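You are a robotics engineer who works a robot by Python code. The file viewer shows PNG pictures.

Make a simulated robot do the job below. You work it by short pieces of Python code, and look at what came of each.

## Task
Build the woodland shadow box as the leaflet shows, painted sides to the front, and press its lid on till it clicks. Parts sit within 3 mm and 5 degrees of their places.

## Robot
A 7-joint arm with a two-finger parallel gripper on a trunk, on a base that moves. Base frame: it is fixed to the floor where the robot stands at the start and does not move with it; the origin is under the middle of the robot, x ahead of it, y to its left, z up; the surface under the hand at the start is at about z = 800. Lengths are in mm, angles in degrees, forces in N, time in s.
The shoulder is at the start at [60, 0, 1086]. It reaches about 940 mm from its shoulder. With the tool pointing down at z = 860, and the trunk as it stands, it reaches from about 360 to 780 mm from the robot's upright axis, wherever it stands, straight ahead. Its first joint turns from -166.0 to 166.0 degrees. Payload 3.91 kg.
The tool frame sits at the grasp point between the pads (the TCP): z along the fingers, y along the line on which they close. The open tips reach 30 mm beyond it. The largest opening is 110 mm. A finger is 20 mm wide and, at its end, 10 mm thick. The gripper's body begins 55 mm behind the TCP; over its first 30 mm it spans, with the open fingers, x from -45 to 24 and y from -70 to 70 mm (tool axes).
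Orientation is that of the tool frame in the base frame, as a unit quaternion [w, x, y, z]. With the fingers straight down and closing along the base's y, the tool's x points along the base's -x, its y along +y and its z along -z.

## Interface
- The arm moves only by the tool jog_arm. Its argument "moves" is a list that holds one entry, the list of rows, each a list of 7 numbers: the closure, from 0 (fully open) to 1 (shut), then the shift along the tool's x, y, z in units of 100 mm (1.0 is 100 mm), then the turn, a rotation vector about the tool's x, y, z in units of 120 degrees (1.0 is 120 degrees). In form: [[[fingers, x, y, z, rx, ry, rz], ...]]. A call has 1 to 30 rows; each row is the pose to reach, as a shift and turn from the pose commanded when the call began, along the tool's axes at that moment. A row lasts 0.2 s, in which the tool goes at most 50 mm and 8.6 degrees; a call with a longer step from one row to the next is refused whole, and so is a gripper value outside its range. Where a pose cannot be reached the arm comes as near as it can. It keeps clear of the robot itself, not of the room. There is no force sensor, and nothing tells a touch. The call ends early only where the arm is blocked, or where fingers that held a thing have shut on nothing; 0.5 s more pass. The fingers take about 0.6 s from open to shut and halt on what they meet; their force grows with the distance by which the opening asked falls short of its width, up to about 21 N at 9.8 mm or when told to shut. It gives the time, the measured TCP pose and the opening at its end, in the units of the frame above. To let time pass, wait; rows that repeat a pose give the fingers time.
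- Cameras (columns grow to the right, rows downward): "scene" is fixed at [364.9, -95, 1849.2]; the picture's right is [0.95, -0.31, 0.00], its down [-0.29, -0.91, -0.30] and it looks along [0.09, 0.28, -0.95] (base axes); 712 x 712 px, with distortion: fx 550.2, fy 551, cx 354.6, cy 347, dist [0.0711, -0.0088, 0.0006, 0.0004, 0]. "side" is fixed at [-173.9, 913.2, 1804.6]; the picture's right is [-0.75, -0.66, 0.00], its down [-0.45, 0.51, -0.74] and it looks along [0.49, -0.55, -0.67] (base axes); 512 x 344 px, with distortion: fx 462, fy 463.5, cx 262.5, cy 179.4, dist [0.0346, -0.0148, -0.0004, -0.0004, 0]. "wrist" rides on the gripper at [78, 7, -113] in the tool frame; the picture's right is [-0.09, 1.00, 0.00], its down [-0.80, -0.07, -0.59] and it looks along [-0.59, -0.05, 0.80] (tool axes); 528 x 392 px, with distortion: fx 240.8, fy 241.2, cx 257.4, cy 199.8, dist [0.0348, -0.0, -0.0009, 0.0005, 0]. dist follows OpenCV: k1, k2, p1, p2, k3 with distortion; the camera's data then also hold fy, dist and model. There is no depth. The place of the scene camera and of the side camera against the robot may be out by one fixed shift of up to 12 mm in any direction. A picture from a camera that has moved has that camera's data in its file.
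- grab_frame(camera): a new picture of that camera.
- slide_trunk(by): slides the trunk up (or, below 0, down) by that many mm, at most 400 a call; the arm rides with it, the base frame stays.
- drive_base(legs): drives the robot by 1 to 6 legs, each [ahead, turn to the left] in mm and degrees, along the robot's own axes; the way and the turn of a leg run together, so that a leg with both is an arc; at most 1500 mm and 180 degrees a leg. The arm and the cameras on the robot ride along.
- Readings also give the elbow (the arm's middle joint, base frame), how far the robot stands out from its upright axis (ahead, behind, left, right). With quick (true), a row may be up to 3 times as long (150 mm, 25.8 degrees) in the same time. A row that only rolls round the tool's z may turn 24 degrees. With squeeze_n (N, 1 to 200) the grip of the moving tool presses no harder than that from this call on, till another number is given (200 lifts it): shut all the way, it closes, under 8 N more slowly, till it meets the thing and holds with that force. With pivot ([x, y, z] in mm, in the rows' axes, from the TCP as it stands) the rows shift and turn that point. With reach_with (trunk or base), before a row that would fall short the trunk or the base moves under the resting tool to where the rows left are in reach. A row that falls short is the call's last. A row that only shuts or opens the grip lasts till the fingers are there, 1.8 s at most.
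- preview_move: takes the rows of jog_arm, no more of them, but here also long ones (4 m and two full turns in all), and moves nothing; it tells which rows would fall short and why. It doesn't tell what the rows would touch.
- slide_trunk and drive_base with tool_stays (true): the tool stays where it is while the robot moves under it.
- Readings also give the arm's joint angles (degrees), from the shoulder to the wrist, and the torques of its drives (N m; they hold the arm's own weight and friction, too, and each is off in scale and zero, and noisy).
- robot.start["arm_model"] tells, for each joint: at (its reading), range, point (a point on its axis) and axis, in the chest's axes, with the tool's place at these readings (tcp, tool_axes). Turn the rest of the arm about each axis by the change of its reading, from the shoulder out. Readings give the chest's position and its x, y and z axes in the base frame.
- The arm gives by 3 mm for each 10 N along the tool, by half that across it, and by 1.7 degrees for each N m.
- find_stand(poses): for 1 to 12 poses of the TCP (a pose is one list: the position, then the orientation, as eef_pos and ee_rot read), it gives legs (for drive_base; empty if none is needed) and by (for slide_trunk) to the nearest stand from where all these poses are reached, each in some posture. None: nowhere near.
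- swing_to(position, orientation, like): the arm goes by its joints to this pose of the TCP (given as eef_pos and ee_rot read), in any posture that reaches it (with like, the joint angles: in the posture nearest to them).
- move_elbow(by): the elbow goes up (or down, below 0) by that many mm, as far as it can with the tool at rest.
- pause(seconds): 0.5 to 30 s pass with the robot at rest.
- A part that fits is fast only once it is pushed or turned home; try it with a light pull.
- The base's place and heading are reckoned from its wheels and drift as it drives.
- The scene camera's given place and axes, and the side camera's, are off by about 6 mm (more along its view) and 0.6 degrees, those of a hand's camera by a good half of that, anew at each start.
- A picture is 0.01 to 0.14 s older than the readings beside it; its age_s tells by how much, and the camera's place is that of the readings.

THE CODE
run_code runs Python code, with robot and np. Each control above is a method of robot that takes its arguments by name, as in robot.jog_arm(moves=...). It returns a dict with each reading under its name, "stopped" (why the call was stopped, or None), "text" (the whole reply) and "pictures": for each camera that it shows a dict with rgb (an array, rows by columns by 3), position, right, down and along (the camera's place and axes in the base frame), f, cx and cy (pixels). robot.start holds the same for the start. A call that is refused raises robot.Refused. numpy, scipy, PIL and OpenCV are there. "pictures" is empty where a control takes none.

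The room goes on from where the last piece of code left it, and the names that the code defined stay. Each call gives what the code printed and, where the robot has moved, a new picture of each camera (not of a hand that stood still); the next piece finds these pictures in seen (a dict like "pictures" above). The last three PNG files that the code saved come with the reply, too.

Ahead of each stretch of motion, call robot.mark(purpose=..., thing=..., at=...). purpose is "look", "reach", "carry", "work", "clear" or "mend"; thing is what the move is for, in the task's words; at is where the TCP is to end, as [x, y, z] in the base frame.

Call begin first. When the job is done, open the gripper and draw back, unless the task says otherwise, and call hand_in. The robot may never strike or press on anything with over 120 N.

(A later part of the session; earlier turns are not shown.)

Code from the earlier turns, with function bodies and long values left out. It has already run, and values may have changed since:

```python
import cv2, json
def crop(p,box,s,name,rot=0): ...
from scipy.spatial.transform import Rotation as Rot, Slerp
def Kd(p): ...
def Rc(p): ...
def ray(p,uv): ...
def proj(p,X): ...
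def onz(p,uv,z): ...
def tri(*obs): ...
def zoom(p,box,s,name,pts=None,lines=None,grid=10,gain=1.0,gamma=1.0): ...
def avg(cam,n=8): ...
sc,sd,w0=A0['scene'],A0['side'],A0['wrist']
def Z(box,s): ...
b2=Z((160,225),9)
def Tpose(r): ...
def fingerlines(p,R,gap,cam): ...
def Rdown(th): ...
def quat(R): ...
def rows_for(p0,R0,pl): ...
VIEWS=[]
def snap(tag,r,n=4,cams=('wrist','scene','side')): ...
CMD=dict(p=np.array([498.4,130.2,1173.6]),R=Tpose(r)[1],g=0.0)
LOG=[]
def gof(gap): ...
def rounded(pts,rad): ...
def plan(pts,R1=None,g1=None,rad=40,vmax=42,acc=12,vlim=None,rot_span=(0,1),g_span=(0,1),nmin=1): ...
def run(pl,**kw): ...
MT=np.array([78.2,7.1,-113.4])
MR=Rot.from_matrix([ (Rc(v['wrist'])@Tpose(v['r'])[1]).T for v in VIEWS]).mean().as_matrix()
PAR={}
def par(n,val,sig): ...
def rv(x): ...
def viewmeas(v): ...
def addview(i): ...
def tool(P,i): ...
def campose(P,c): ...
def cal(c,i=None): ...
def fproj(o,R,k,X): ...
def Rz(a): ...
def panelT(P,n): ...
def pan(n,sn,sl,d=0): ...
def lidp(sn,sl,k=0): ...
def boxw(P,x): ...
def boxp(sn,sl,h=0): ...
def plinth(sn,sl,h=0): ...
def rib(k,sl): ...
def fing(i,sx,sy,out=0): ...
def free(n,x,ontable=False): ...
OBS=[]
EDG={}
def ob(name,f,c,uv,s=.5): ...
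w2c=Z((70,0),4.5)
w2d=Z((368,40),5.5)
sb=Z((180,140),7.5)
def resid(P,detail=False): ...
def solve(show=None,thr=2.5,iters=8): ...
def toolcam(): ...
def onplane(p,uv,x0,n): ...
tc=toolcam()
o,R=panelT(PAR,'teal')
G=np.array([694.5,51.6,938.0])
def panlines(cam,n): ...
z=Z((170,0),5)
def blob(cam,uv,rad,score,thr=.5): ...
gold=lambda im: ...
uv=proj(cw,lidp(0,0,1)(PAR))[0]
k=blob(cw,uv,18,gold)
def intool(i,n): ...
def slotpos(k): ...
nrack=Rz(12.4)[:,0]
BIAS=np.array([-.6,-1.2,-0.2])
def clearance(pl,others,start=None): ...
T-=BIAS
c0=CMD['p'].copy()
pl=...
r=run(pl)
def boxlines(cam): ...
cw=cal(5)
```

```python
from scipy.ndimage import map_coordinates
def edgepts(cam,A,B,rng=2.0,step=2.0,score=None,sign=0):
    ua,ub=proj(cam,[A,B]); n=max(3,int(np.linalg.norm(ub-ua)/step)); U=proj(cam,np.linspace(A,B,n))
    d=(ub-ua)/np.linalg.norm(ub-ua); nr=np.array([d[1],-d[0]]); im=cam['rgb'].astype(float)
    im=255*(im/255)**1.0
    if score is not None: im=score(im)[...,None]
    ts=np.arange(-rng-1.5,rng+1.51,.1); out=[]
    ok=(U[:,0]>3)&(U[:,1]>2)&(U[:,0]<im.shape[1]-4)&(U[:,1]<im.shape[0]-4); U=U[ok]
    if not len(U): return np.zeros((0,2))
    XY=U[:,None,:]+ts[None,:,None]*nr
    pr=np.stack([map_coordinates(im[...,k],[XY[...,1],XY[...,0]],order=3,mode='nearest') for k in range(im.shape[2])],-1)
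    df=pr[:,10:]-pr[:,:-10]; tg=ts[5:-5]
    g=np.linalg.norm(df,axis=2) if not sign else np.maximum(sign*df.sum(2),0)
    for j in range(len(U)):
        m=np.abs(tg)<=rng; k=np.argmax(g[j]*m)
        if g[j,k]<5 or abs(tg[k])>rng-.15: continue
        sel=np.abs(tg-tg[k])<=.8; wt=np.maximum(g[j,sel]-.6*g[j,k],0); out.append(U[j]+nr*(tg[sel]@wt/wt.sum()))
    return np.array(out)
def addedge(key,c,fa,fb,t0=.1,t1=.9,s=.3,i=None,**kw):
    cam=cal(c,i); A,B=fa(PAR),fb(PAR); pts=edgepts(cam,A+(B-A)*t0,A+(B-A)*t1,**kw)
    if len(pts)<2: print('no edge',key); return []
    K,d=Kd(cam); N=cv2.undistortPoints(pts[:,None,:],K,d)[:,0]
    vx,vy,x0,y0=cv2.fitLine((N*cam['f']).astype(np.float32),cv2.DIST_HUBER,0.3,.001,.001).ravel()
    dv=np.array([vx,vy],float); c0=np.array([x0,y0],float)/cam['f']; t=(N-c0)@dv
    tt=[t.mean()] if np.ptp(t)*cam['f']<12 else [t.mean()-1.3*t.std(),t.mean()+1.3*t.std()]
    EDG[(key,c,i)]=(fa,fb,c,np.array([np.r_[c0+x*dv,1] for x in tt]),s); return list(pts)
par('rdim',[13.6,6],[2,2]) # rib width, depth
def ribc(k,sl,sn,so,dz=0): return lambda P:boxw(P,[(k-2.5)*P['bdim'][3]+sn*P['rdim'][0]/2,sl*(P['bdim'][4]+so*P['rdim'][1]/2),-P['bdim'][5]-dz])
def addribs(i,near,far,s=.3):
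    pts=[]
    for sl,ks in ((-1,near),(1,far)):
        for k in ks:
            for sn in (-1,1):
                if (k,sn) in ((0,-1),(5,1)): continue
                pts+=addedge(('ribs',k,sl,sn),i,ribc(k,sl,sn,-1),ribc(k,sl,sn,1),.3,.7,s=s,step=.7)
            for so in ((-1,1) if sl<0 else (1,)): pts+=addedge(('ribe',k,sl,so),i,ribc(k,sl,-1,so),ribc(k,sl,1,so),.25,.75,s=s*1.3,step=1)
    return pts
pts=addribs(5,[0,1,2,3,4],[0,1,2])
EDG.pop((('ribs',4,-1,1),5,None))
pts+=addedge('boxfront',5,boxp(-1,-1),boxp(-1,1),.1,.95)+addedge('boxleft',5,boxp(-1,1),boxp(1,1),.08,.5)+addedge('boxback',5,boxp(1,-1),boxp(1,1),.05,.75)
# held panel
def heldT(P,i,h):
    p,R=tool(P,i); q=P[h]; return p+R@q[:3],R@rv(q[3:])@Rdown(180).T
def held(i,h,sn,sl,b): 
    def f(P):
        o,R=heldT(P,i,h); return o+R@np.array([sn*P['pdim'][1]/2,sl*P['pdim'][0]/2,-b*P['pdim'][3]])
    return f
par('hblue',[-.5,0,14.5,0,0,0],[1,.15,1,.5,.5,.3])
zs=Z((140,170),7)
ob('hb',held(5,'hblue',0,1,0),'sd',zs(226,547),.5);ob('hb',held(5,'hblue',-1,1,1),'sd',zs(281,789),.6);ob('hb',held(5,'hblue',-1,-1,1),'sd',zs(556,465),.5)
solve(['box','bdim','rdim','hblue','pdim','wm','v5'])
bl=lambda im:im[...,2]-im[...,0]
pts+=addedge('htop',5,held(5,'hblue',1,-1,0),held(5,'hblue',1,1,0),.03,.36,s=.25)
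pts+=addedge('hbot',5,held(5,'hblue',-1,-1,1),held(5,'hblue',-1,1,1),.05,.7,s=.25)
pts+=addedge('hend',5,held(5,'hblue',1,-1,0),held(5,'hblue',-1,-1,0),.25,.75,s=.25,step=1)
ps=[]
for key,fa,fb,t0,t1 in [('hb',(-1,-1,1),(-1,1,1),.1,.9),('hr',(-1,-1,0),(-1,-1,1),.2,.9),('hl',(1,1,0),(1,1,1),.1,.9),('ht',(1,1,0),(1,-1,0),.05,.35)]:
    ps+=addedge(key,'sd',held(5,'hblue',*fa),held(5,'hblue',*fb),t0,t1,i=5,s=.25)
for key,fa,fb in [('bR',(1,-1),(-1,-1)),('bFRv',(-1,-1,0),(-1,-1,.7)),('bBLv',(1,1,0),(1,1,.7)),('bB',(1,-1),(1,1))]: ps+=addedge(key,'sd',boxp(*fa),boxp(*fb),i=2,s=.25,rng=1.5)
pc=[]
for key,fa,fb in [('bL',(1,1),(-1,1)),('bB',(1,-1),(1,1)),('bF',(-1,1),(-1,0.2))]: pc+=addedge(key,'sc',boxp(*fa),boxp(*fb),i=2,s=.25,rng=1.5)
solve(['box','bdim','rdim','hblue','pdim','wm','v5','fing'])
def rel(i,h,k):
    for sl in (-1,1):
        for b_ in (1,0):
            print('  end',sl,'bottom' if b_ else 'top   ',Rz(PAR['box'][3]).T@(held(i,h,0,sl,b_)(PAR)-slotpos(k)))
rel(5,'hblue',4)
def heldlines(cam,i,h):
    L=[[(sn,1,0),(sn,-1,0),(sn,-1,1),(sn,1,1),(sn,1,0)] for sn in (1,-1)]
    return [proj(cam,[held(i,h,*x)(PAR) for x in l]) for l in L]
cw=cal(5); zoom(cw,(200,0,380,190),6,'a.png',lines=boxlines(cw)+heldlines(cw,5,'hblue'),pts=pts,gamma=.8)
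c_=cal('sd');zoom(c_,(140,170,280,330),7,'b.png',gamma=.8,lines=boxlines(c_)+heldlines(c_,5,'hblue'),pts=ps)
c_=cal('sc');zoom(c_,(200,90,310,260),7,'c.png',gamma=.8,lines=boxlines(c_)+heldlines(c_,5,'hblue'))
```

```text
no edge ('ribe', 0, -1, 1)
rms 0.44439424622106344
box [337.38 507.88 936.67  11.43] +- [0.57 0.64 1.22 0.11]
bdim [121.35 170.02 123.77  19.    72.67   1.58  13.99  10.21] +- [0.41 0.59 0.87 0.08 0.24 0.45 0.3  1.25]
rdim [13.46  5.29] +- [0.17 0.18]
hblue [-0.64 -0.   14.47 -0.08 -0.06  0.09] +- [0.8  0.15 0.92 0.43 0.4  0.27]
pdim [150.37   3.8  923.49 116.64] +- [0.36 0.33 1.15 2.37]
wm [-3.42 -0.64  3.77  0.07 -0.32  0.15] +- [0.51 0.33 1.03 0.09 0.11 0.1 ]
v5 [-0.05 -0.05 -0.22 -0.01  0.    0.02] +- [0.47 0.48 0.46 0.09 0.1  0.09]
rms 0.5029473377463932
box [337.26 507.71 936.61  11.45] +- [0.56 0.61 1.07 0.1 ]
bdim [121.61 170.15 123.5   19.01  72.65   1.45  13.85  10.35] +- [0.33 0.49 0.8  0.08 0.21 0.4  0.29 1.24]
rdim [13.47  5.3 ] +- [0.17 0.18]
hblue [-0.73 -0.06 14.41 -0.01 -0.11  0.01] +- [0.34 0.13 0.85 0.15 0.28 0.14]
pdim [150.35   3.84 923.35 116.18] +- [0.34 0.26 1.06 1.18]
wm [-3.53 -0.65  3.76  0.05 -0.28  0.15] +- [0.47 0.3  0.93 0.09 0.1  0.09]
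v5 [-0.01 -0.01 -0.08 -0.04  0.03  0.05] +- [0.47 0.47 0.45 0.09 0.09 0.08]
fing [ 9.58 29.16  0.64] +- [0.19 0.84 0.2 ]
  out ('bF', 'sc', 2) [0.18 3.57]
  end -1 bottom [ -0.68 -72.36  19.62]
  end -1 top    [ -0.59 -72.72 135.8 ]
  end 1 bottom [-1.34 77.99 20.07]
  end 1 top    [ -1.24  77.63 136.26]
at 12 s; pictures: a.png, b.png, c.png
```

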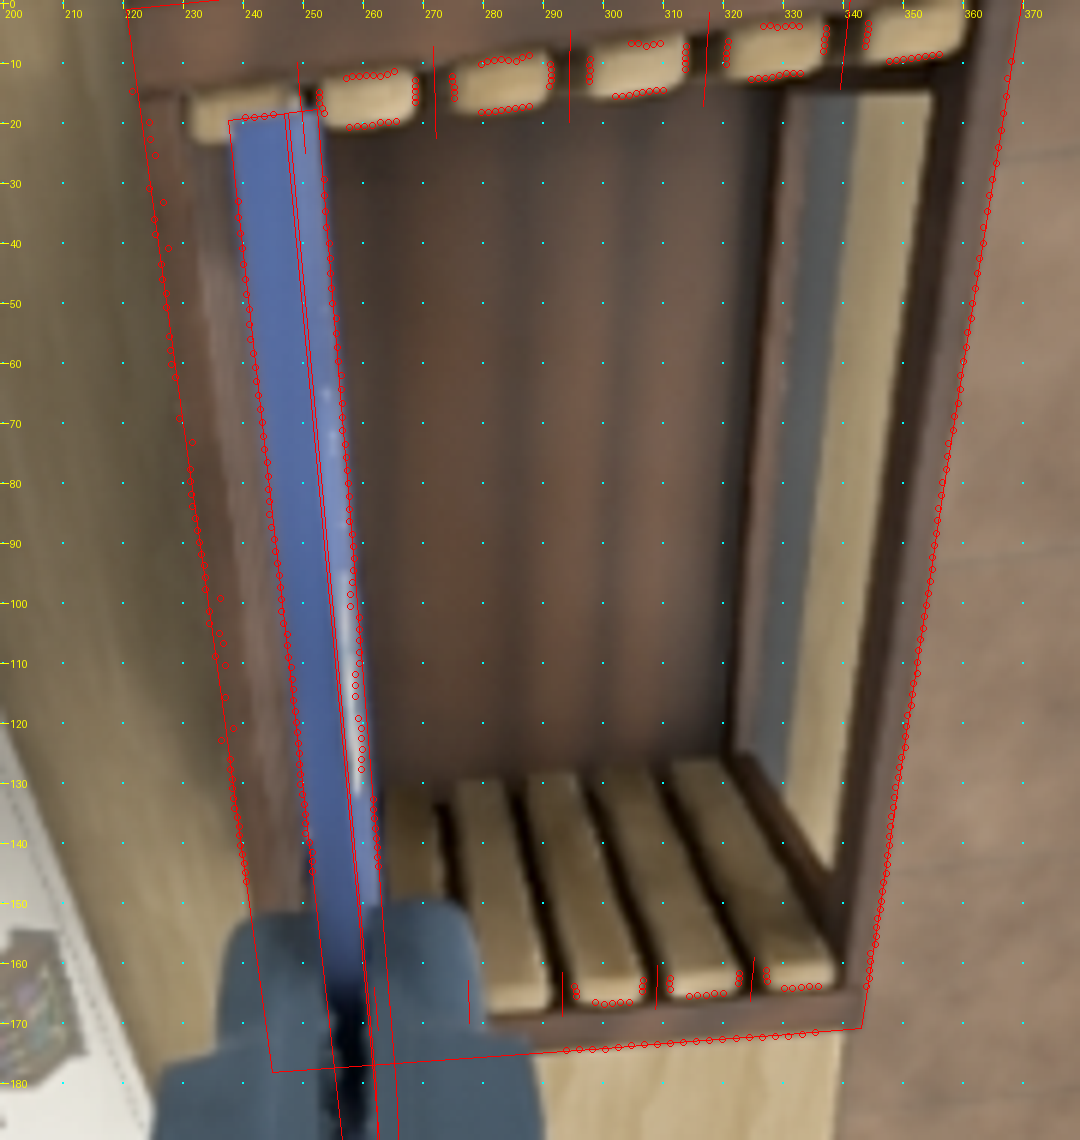

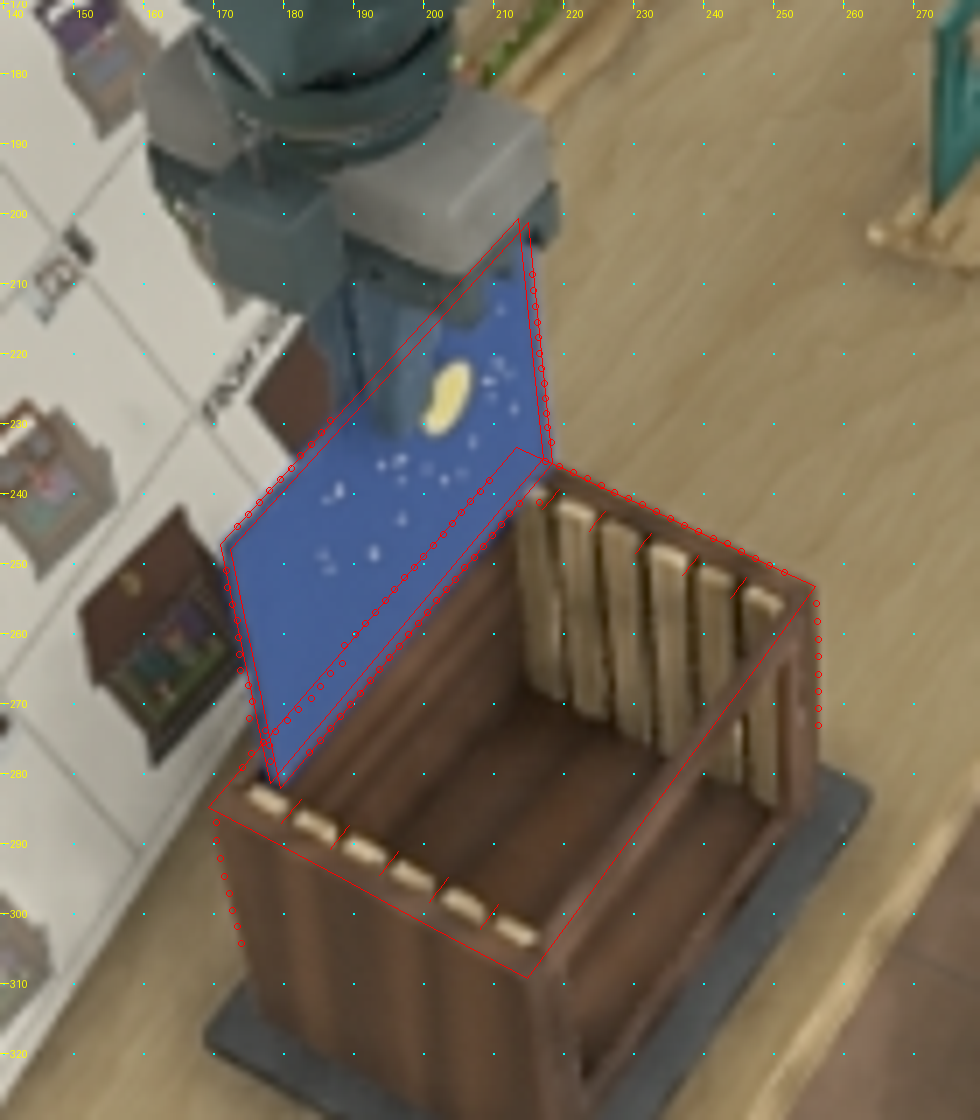

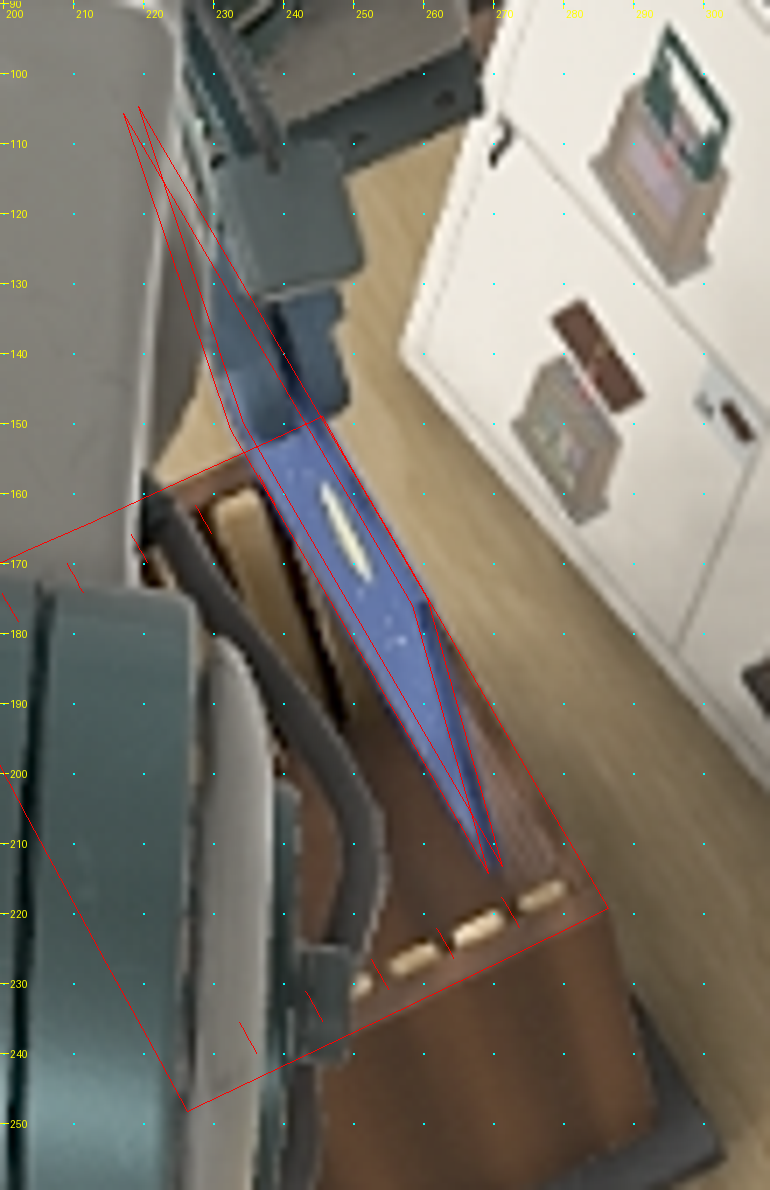

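```python
EDG.pop(('bF','sc',2))
def correction(i,h,k,zb):
    A=held(i,h,0,-1,1)(PAR);B=held(i,h,0,1,1)(PAR); Rb=Rz(PAR['box'][3])
    d=Rb.T@(B-A); dyaw=np.degrees(np.arctan2(d[0],d[1]))
    return slotpos(k)+[0,0,zb]-(A+B)/2,dyaw
d,dy=correction(5,'hblue',4,3.0); print(d,dy)
T=CMD['p']+d
robot.mark(purpose='carry',thing='blue sky panel',at=T.tolist())
r=run(plan([T],Rz(dy)@CMD['R'],vmax=10,acc=5)); v=snap('blue at mouth',r); addview(6)
def boxview(i,near,far,back=(.05,.7),front=(.1,.95),left=(.08,.45),rng=3):
    pts=[]
    if front: pts+=addedge('boxfront',i,boxp(-1,-1),boxp(-1,1),*front,rng=rng)
    if left: pts+=addedge('boxleft',i,boxp(-1,1),boxp(1,1),*left,rng=rng)
    return pts+addribs(i,near,far)
def heldview(i,h,bot=(.05,.7),side=True):
    pts=addedge('htop',i,held(i,h,1,-1,0),held(i,h,1,1,0),.03,.36,s=.25)
    pts+=addedge('hend',i,held(i,h,1,-1,0),held(i,h,-1,-1,0),.25,.75,s=.3,step=1)
    if bot: pts+=addedge('hbot',i,held(i,h,-1,-1,1),held(i,h,-1,1,1),*bot,s=.3,rng=1.5)
    if side:
        for key,fa,fb,t0,t1 in [('hb',(-1,-1,1),(-1,1,1),.1,.9),('hr',(-1,-1,0),(-1,-1,1),.2,.9),('hl',(1,1,0),(1,1,1),.1,.9),('ht',(1,1,0),(1,-1,0),.05,.35)]:
            addedge(key,'sd',held(i,h,*fa),held(i,h,*fb),t0,t1,i=i,s=.3,rng=1.3)
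    return pts
for it in range(2):
    pts=boxview(6,[0,1,2,3,4],[0,1,2])+heldview(6,'hblue'); EDG.pop((('ribs',4,-1,1),6,None),None)
    solve(['box','bdim','hblue','v6'] if it else ['v6'])
rel(6,'hblue',4)
cw=cal(6); zoom(cw,(200,0,380,190),6,'a.png',lines=boxlines(cw)+heldlines(cw,6,'hblue'),pts=pts,gamma=.8)
zoom(cw,(220,0,320,45),12,'b.png',gamma=.6)
c_=cal('sc');zoom(c_,(210,120,310,260),8,'c.png',gamma=.8)
```

```text
[  1.55  -2.56 -16.85] -0.25001598916797446
rows 3 stopped None t 13.2 cmd [ 376.28  513.82 1071.35] meas-cmd [-0.98  0.28 -1.05] rot [ 0.09 -0.07  0.11] gap 3.3
  q [-49.0, 32.6, 27.9, 86.0, -16.1, 65.4, -21.9] tau [0.04, -20.61, 1.83, -7.73, 0.02, -0.21, 0.09] chest [107.0, 1.4, 1086.5]
rms 0.46218061844928593
v6 [ 0.01 -0.01  0.4  -0.01  0.03  0.02] +- [0.37 0.38 0.38 0.09 0.09 0.07]
rms 0.46813218870129547
box [337.3  507.73 936.41  11.42] +- [0.44 0.5  1.02 0.09]
bdim [121.36 170.08 123.53  18.98  72.6    1.52  13.94  10.25] +- [0.32 0.46 0.8  0.06 0.18 0.35 0.29 1.24]
hblue [-0.67 -0.09 14.38 -0.04 -0.08  0.03] +- [0.34 0.13 0.83 0.14 0.25 0.12]
v6 [-0.   -0.03  0.41 -0.    0.03  0.02] +- [0.37 0.38 0.38 0.09 0.09 0.07]
  end -1 bottom [  1.3  -75.65   3.45]
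  end -1 top    [  1.45 -75.89 119.56]
  end 1 bottom [ 0.68 74.65  3.76]
  end 1 top    [  0.82  74.41 119.88]
at 13 s; pictures: scene, wrist, side, a.png, b.png, c.png
```

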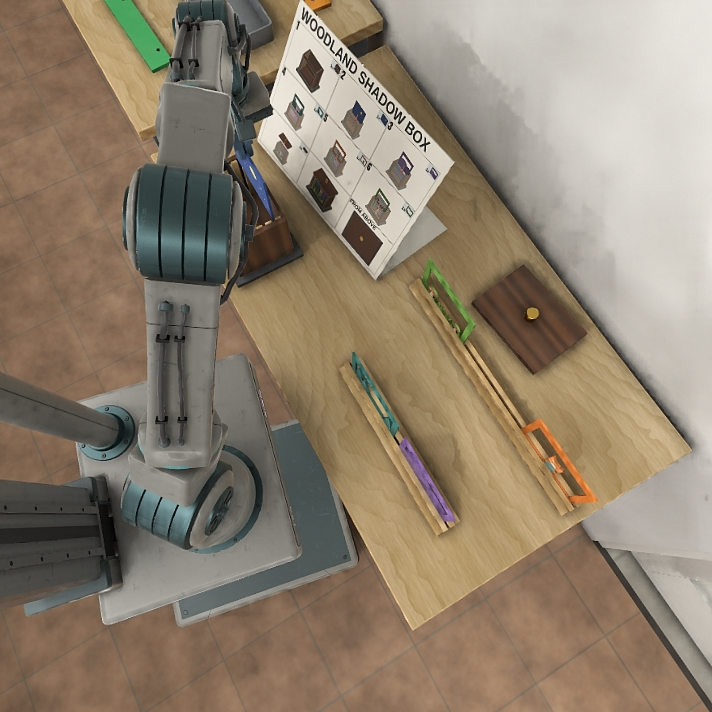

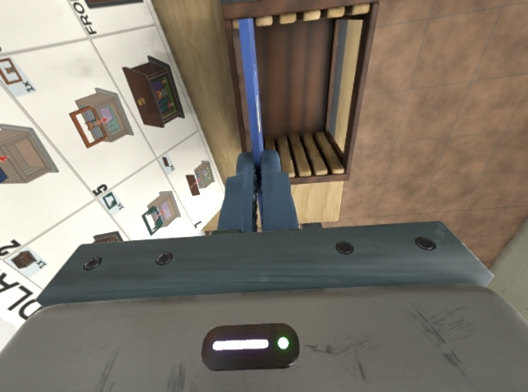

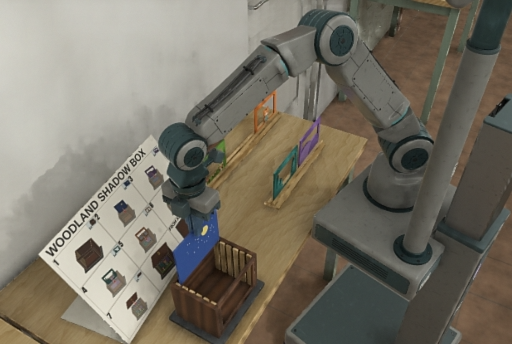

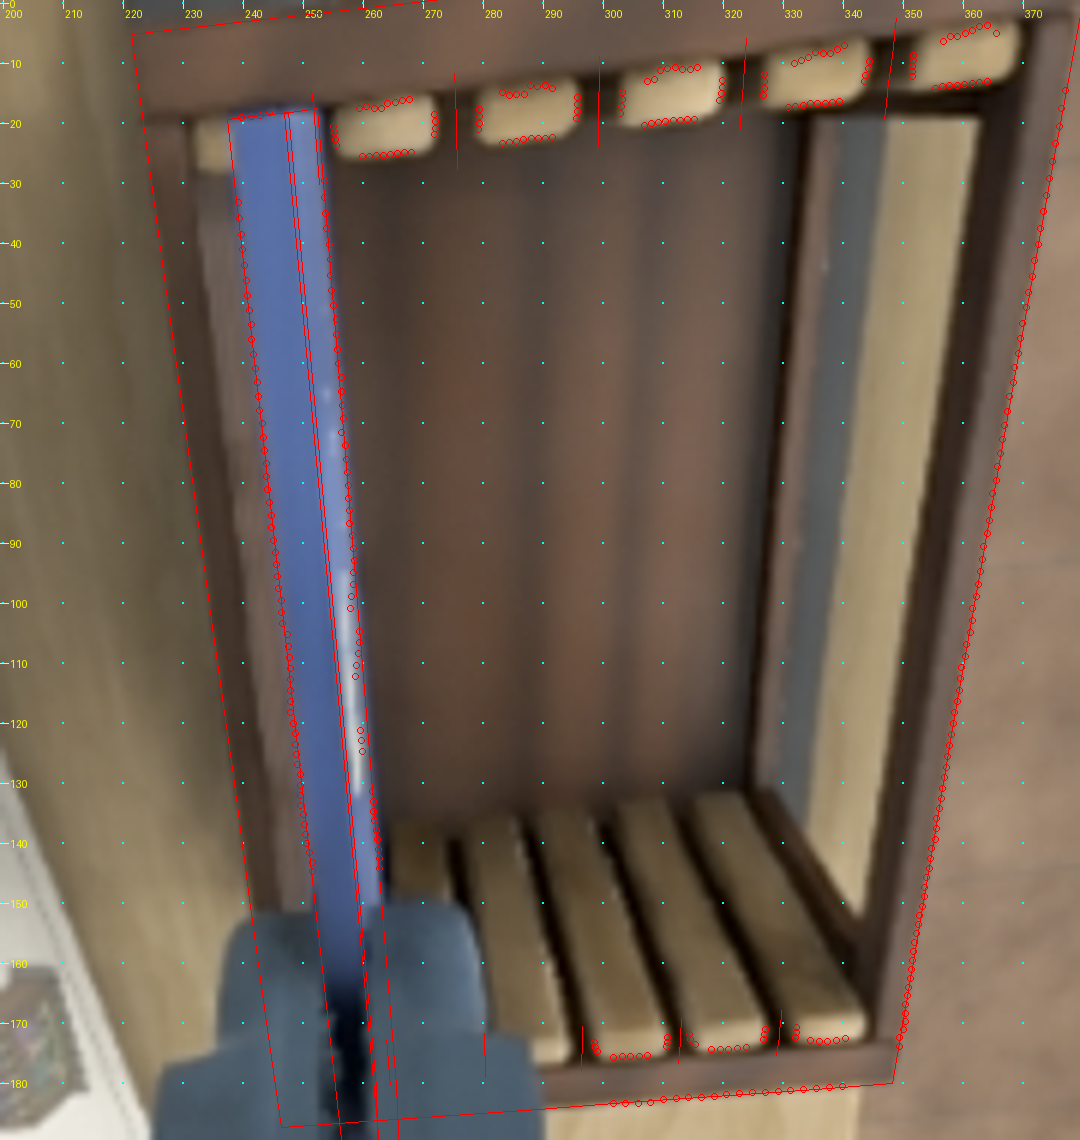

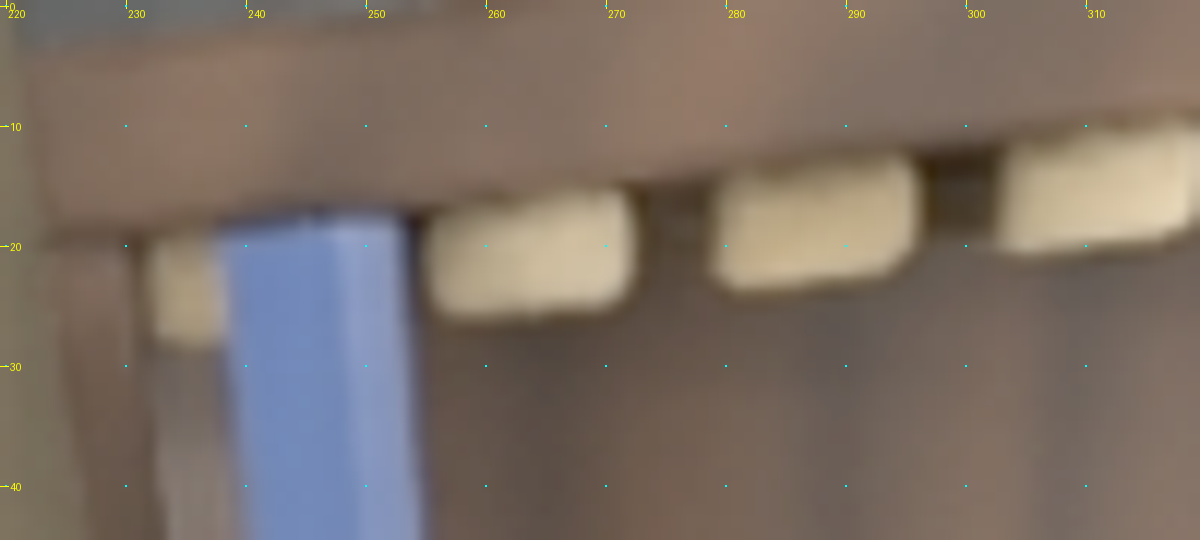

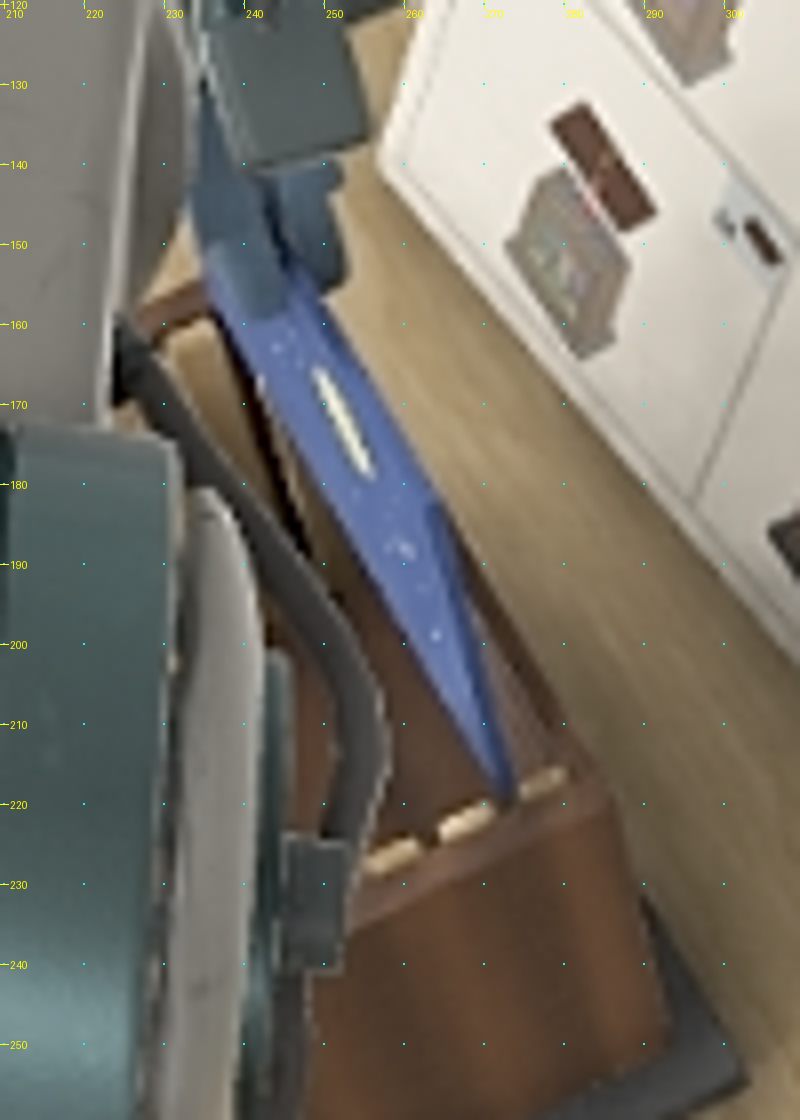

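```python
d,dy=correction(6,'hblue',4,1.5); print(d,dy)
T1=CMD['p']+d*[.9,.9,1]; R1=Rz(dy*.6)@CMD['R']; T2=T1-[0,0,7]
robot.mark(purpose='carry',thing='blue sky panel',at=T2.tolist())
r=run([(1,T1,R1),(1,T1-[0,0,2],R1),(1,T1-[0,0,4.5],R1),(1,T2,R1)]); v=snap('blue in mouth',r); addview(7)
for it in range(2):
    pts=boxview(7,[0,1,2,3,4],[0,1,2]); EDG.pop((('ribs',4,-1,1),7,None),None)
    solve(['box','hblue','v7'] if it else ['v7'])
rel(7,'hblue',4)
cw=cal(7); zoom(cw,(200,0,390,195),6,'a.png',lines=boxlines(cw)+heldlines(cw,7,'hblue'),gamma=.8)
c_=cal('sd');zoom(c_,(140,170,280,330),7,'b.png',gamma=.8,lines=heldlines(c_,7,'hblue'))
```

```text
[-1.07  0.29 -2.11] -0.2379577035841657
rows 4 stopped None t 14.4 cmd [ 375.31  514.08 1062.25] meas-cmd [-0.31  0.42 -0.55] rot [ 0.07  0.09 -0.16] gap 3.3
  q [-49.3, 33.1, 27.6, 86.8, -16.3, 64.1, -21.0] tau [-0.52, -19.8, 1.54, -7.76, -0.04, -0.21, 0.14] chest [107.0, 1.2, 1086.5]
rms 0.49323548547000823
v7 [ 0.08 -0.17 -0.17 -0.05 -0.02 -0.02] +- [0.33 0.33 0.36 0.09 0.09 0.07]
rms 0.4962166921068265
box [337.22 507.85 936.4   11.43] +- [0.38 0.45 1.   0.09]
hblue [-0.68 -0.09 14.41 -0.04 -0.07  0.03] +- [0.34 0.13 0.83 0.14 0.25 0.12]
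v7 [ 0.09 -0.2  -0.15 -0.04 -0.01 -0.02] +- [0.33 0.33 0.36 0.09 0.09 0.07]
  out (('ribs', 2, -1, 1), 7, None) [2.54]
  end -1 bottom [ -0.31 -74.97  -5.88]
  end -1 top    [ -0.1  -75.22 110.25]
  end 1 bottom [ 0.38 75.36 -5.57]
  end 1 top    [  0.6   75.12 110.57]
at 14 s; pictures: scene, wrist, side, a.png, b.png
```

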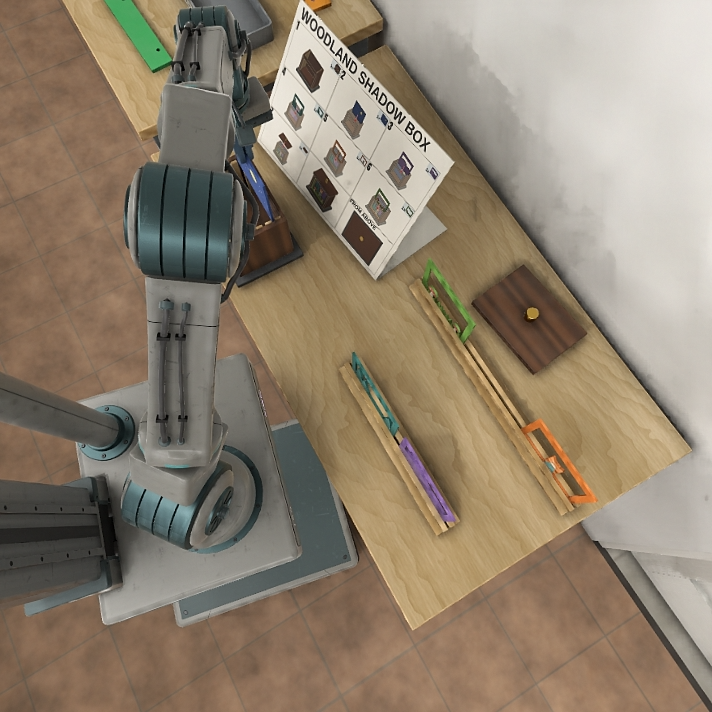

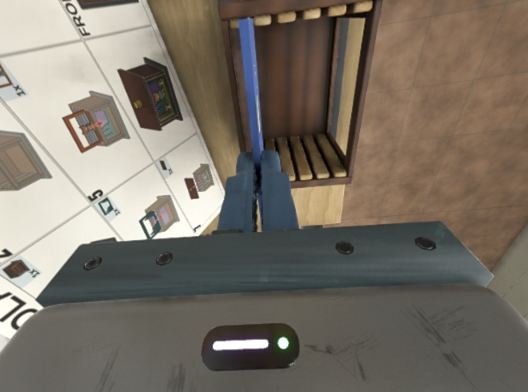

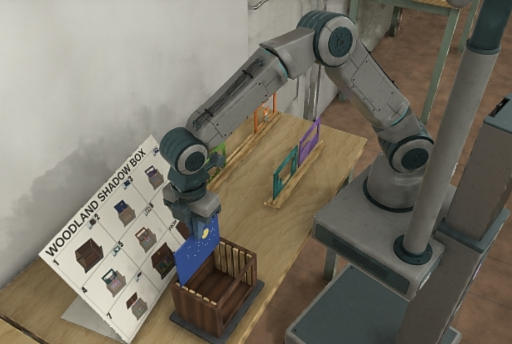

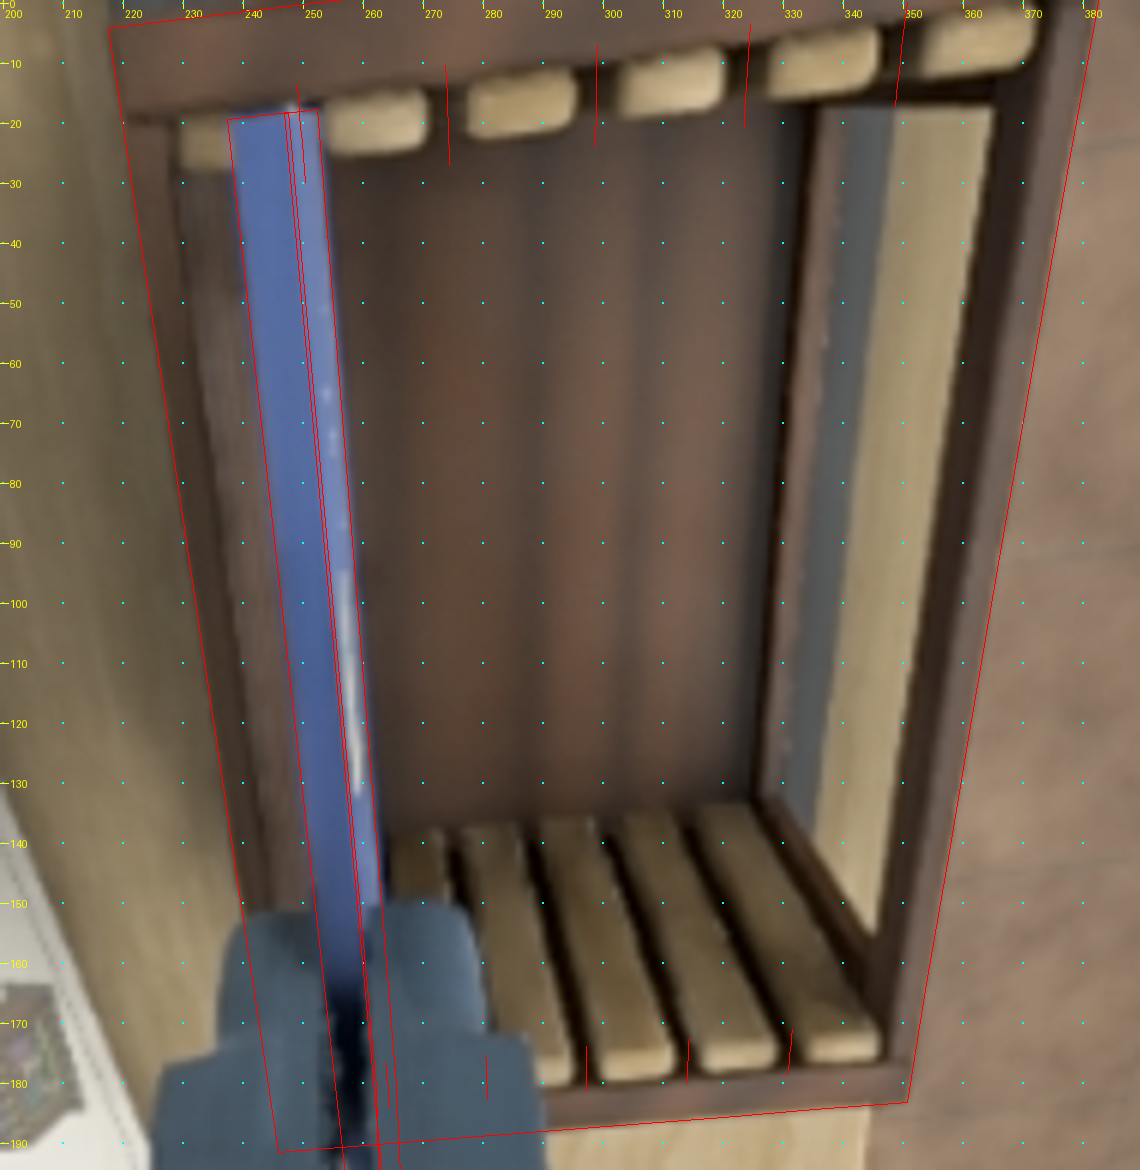

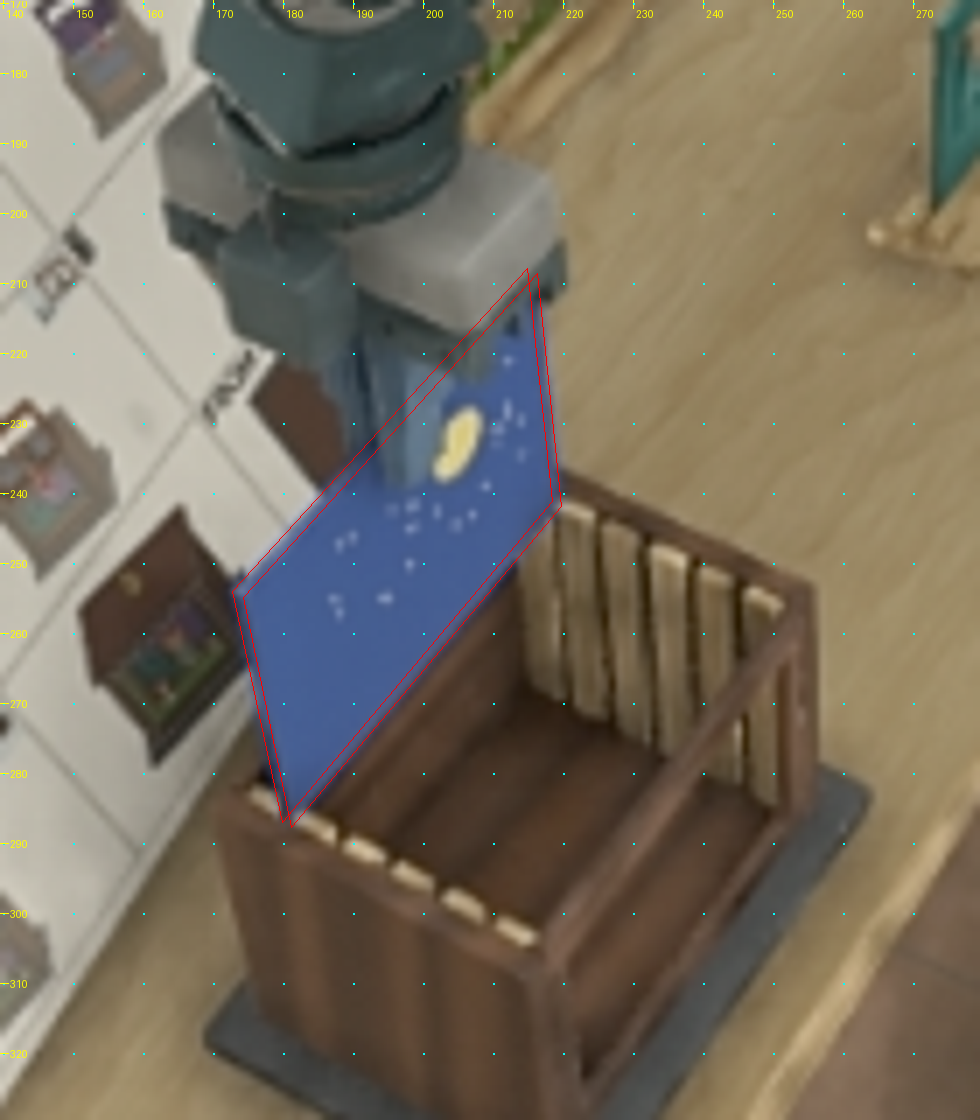

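```python
z=Z((200,0),6); Rb=Rz(PAR['box'][3])
for uv in [(730,801),(655,809),(572,818),(492,824)]: print(Rb.T@(onplane(cal(7),z(*uv),boxw(PAR,[0,70,0]),Rb[:,1])-PAR['box'][:3]))
for uv in [(250,546),(310,516),(365,486),(425,448)]: print(Rb.T@(onplane(cal('sc'),sb(*uv),boxw(PAR,[0,70,0]),Rb[:,1])-PAR['box'][:3]))
for uv in [(800,535),(578,428),(520,398)]: print(Rb.T@(onplane(cal('sd'),b2(*uv),boxw(PAR,[0,-70,0]),Rb[:,1])-PAR['box'][:3]))
for i,(cm,_) in zip(range(2,8),LOG):
    p,R=tool(PAR,i); print(i,p-cm['p'],np.degrees(Rot.from_matrix(R@cm['R'].T).as_rotvec()), Tpose(VIEWS[i]['r'])[0]-p, 2*VIEWS[i]['pm']-Tpose(VIEWS[i]['r'])[0]-p)
crop(VIEWS[5]['wrist'],(0,0,230,250),5,'a.png',rot=-90)
```

```text
[ -50.5   70.  -116.9]
[ -31.87   70.   -116.38]
[ -11.11   70.   -115.65]
[   8.89   70.   -116.59]
[ -47.22   70.   -117.54]
[ -28.77   70.   -116.67]
[ -11.52   70.   -114.81]
[   7.84   70.   -110.56]
[ -45.7   -70.   -115.45]
[  28.68  -70.   -117.25]
[  48.64  -70.   -116.69]
2 [-0.96 -1.59 -0.3 ] [-0.16  0.02 -0.12] [-0.44  0.29 -0.6 ] [-0.47 -0.04  0.34]
3 [-0.19 -1.41 -0.23] [-0.17  0.23 -0.16] [ 0.09 -0.49  0.03] [0.69 0.22 0.25]
4 [ 0.17 -1.61  0.05] [-0.18  0.2  -0.18] [-0.27 -0.29 -0.05] [0.27 0.29 0.05]
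5 [-1.55  0.52 -1.44] [ 0.07  0.03 -0.06] [-0.18  0.3   0.04] [ 0.3  -0.58  0.7 ]
6 [-0.49  0.34 -0.77] [0.05 0.05 0.19] [-0.49 -0.06 -0.28] [ 0.58 -0.06 -0.67]
7 [-0.54  0.59 -1.03] [ 0.04  0.08 -0.17] [ 0.23 -0.18  0.48] [-0.42  0.59 -0.18]
at 14 s; pictures: a.png
```

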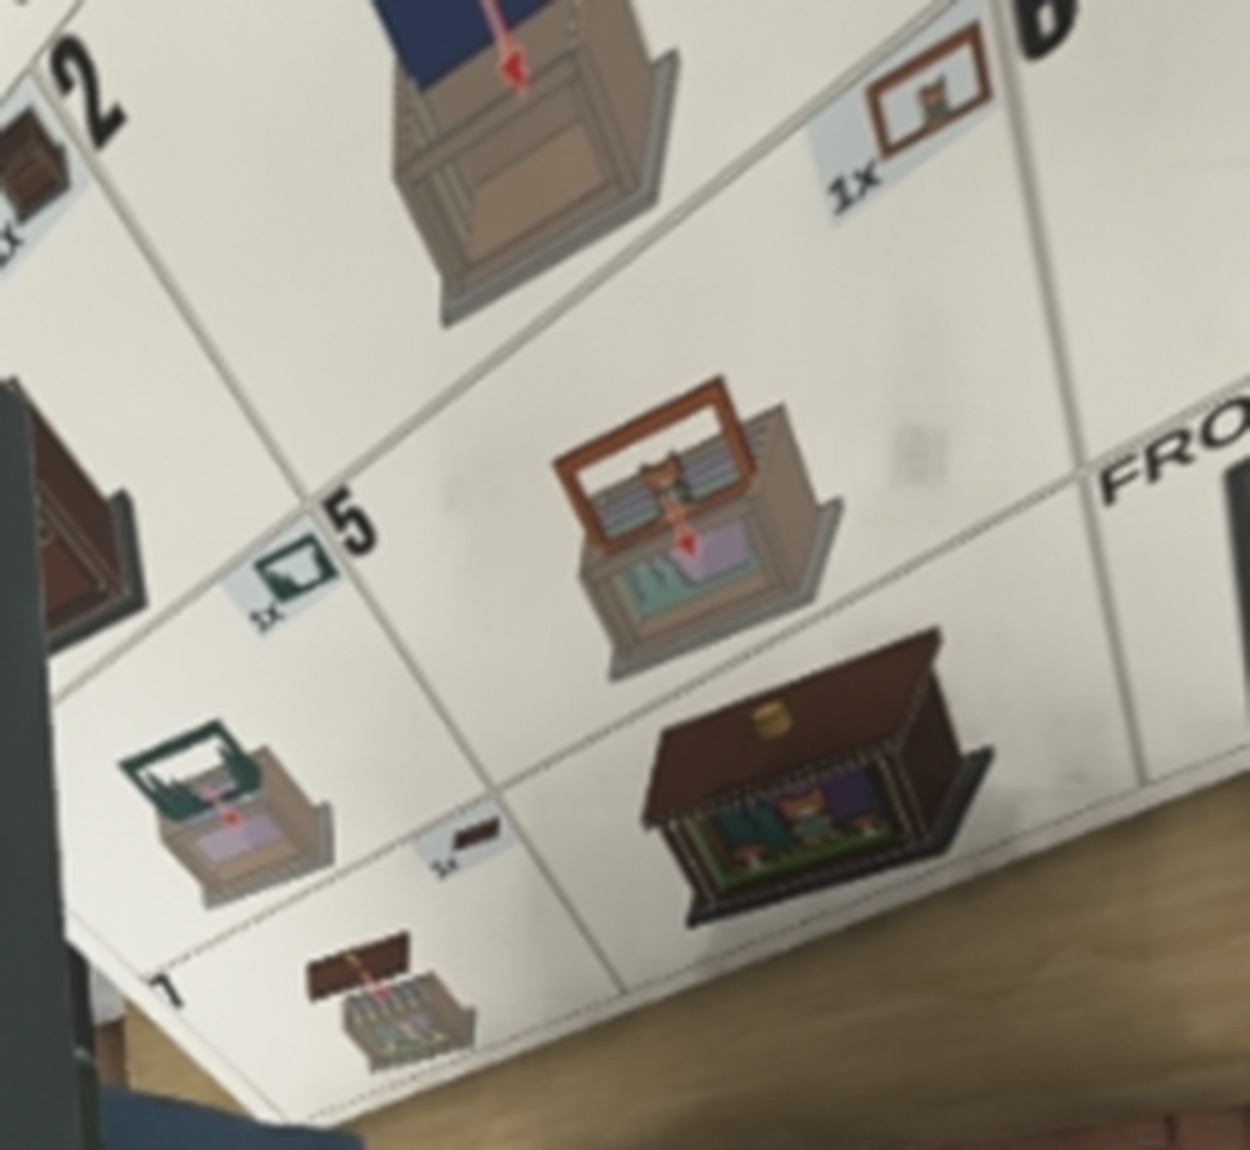

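```python
T=CMD['p']-[0,0,111.5]
robot.mark(purpose='carry',thing='blue sky panel',at=T.tolist())
r=run(plan([T],vmax=16,acc=5)); v=snap('blue down',r); addview(8)
cw=cal(8); zoom(cw,(170,0,490,240),4,'a.png',lines=boxlines(cw)+heldlines(cw,8,'hblue'),gamma=.8)
c_=cal('sd');zoom(c_,(150,200,280,340),7,'b.png',gamma=.8)
```

```text
rows 10 stopped None t 16.7 cmd [375.31 514.08 950.75] meas-cmd [-2.31  0.12 -1.55] rot [ 0.07  0.09 -0.07] gap 3.3
  q [-51.2, 40.9, 24.4, 93.1, -20.6, 50.5, -17.8] tau [-0.54, -20.34, 1.81, -5.48, 0.17, 0.38, 0.25] chest [107.1, 1.5, 1086.6]
at 17 s; pictures: scene, wrist, side, a.png, b.png
```

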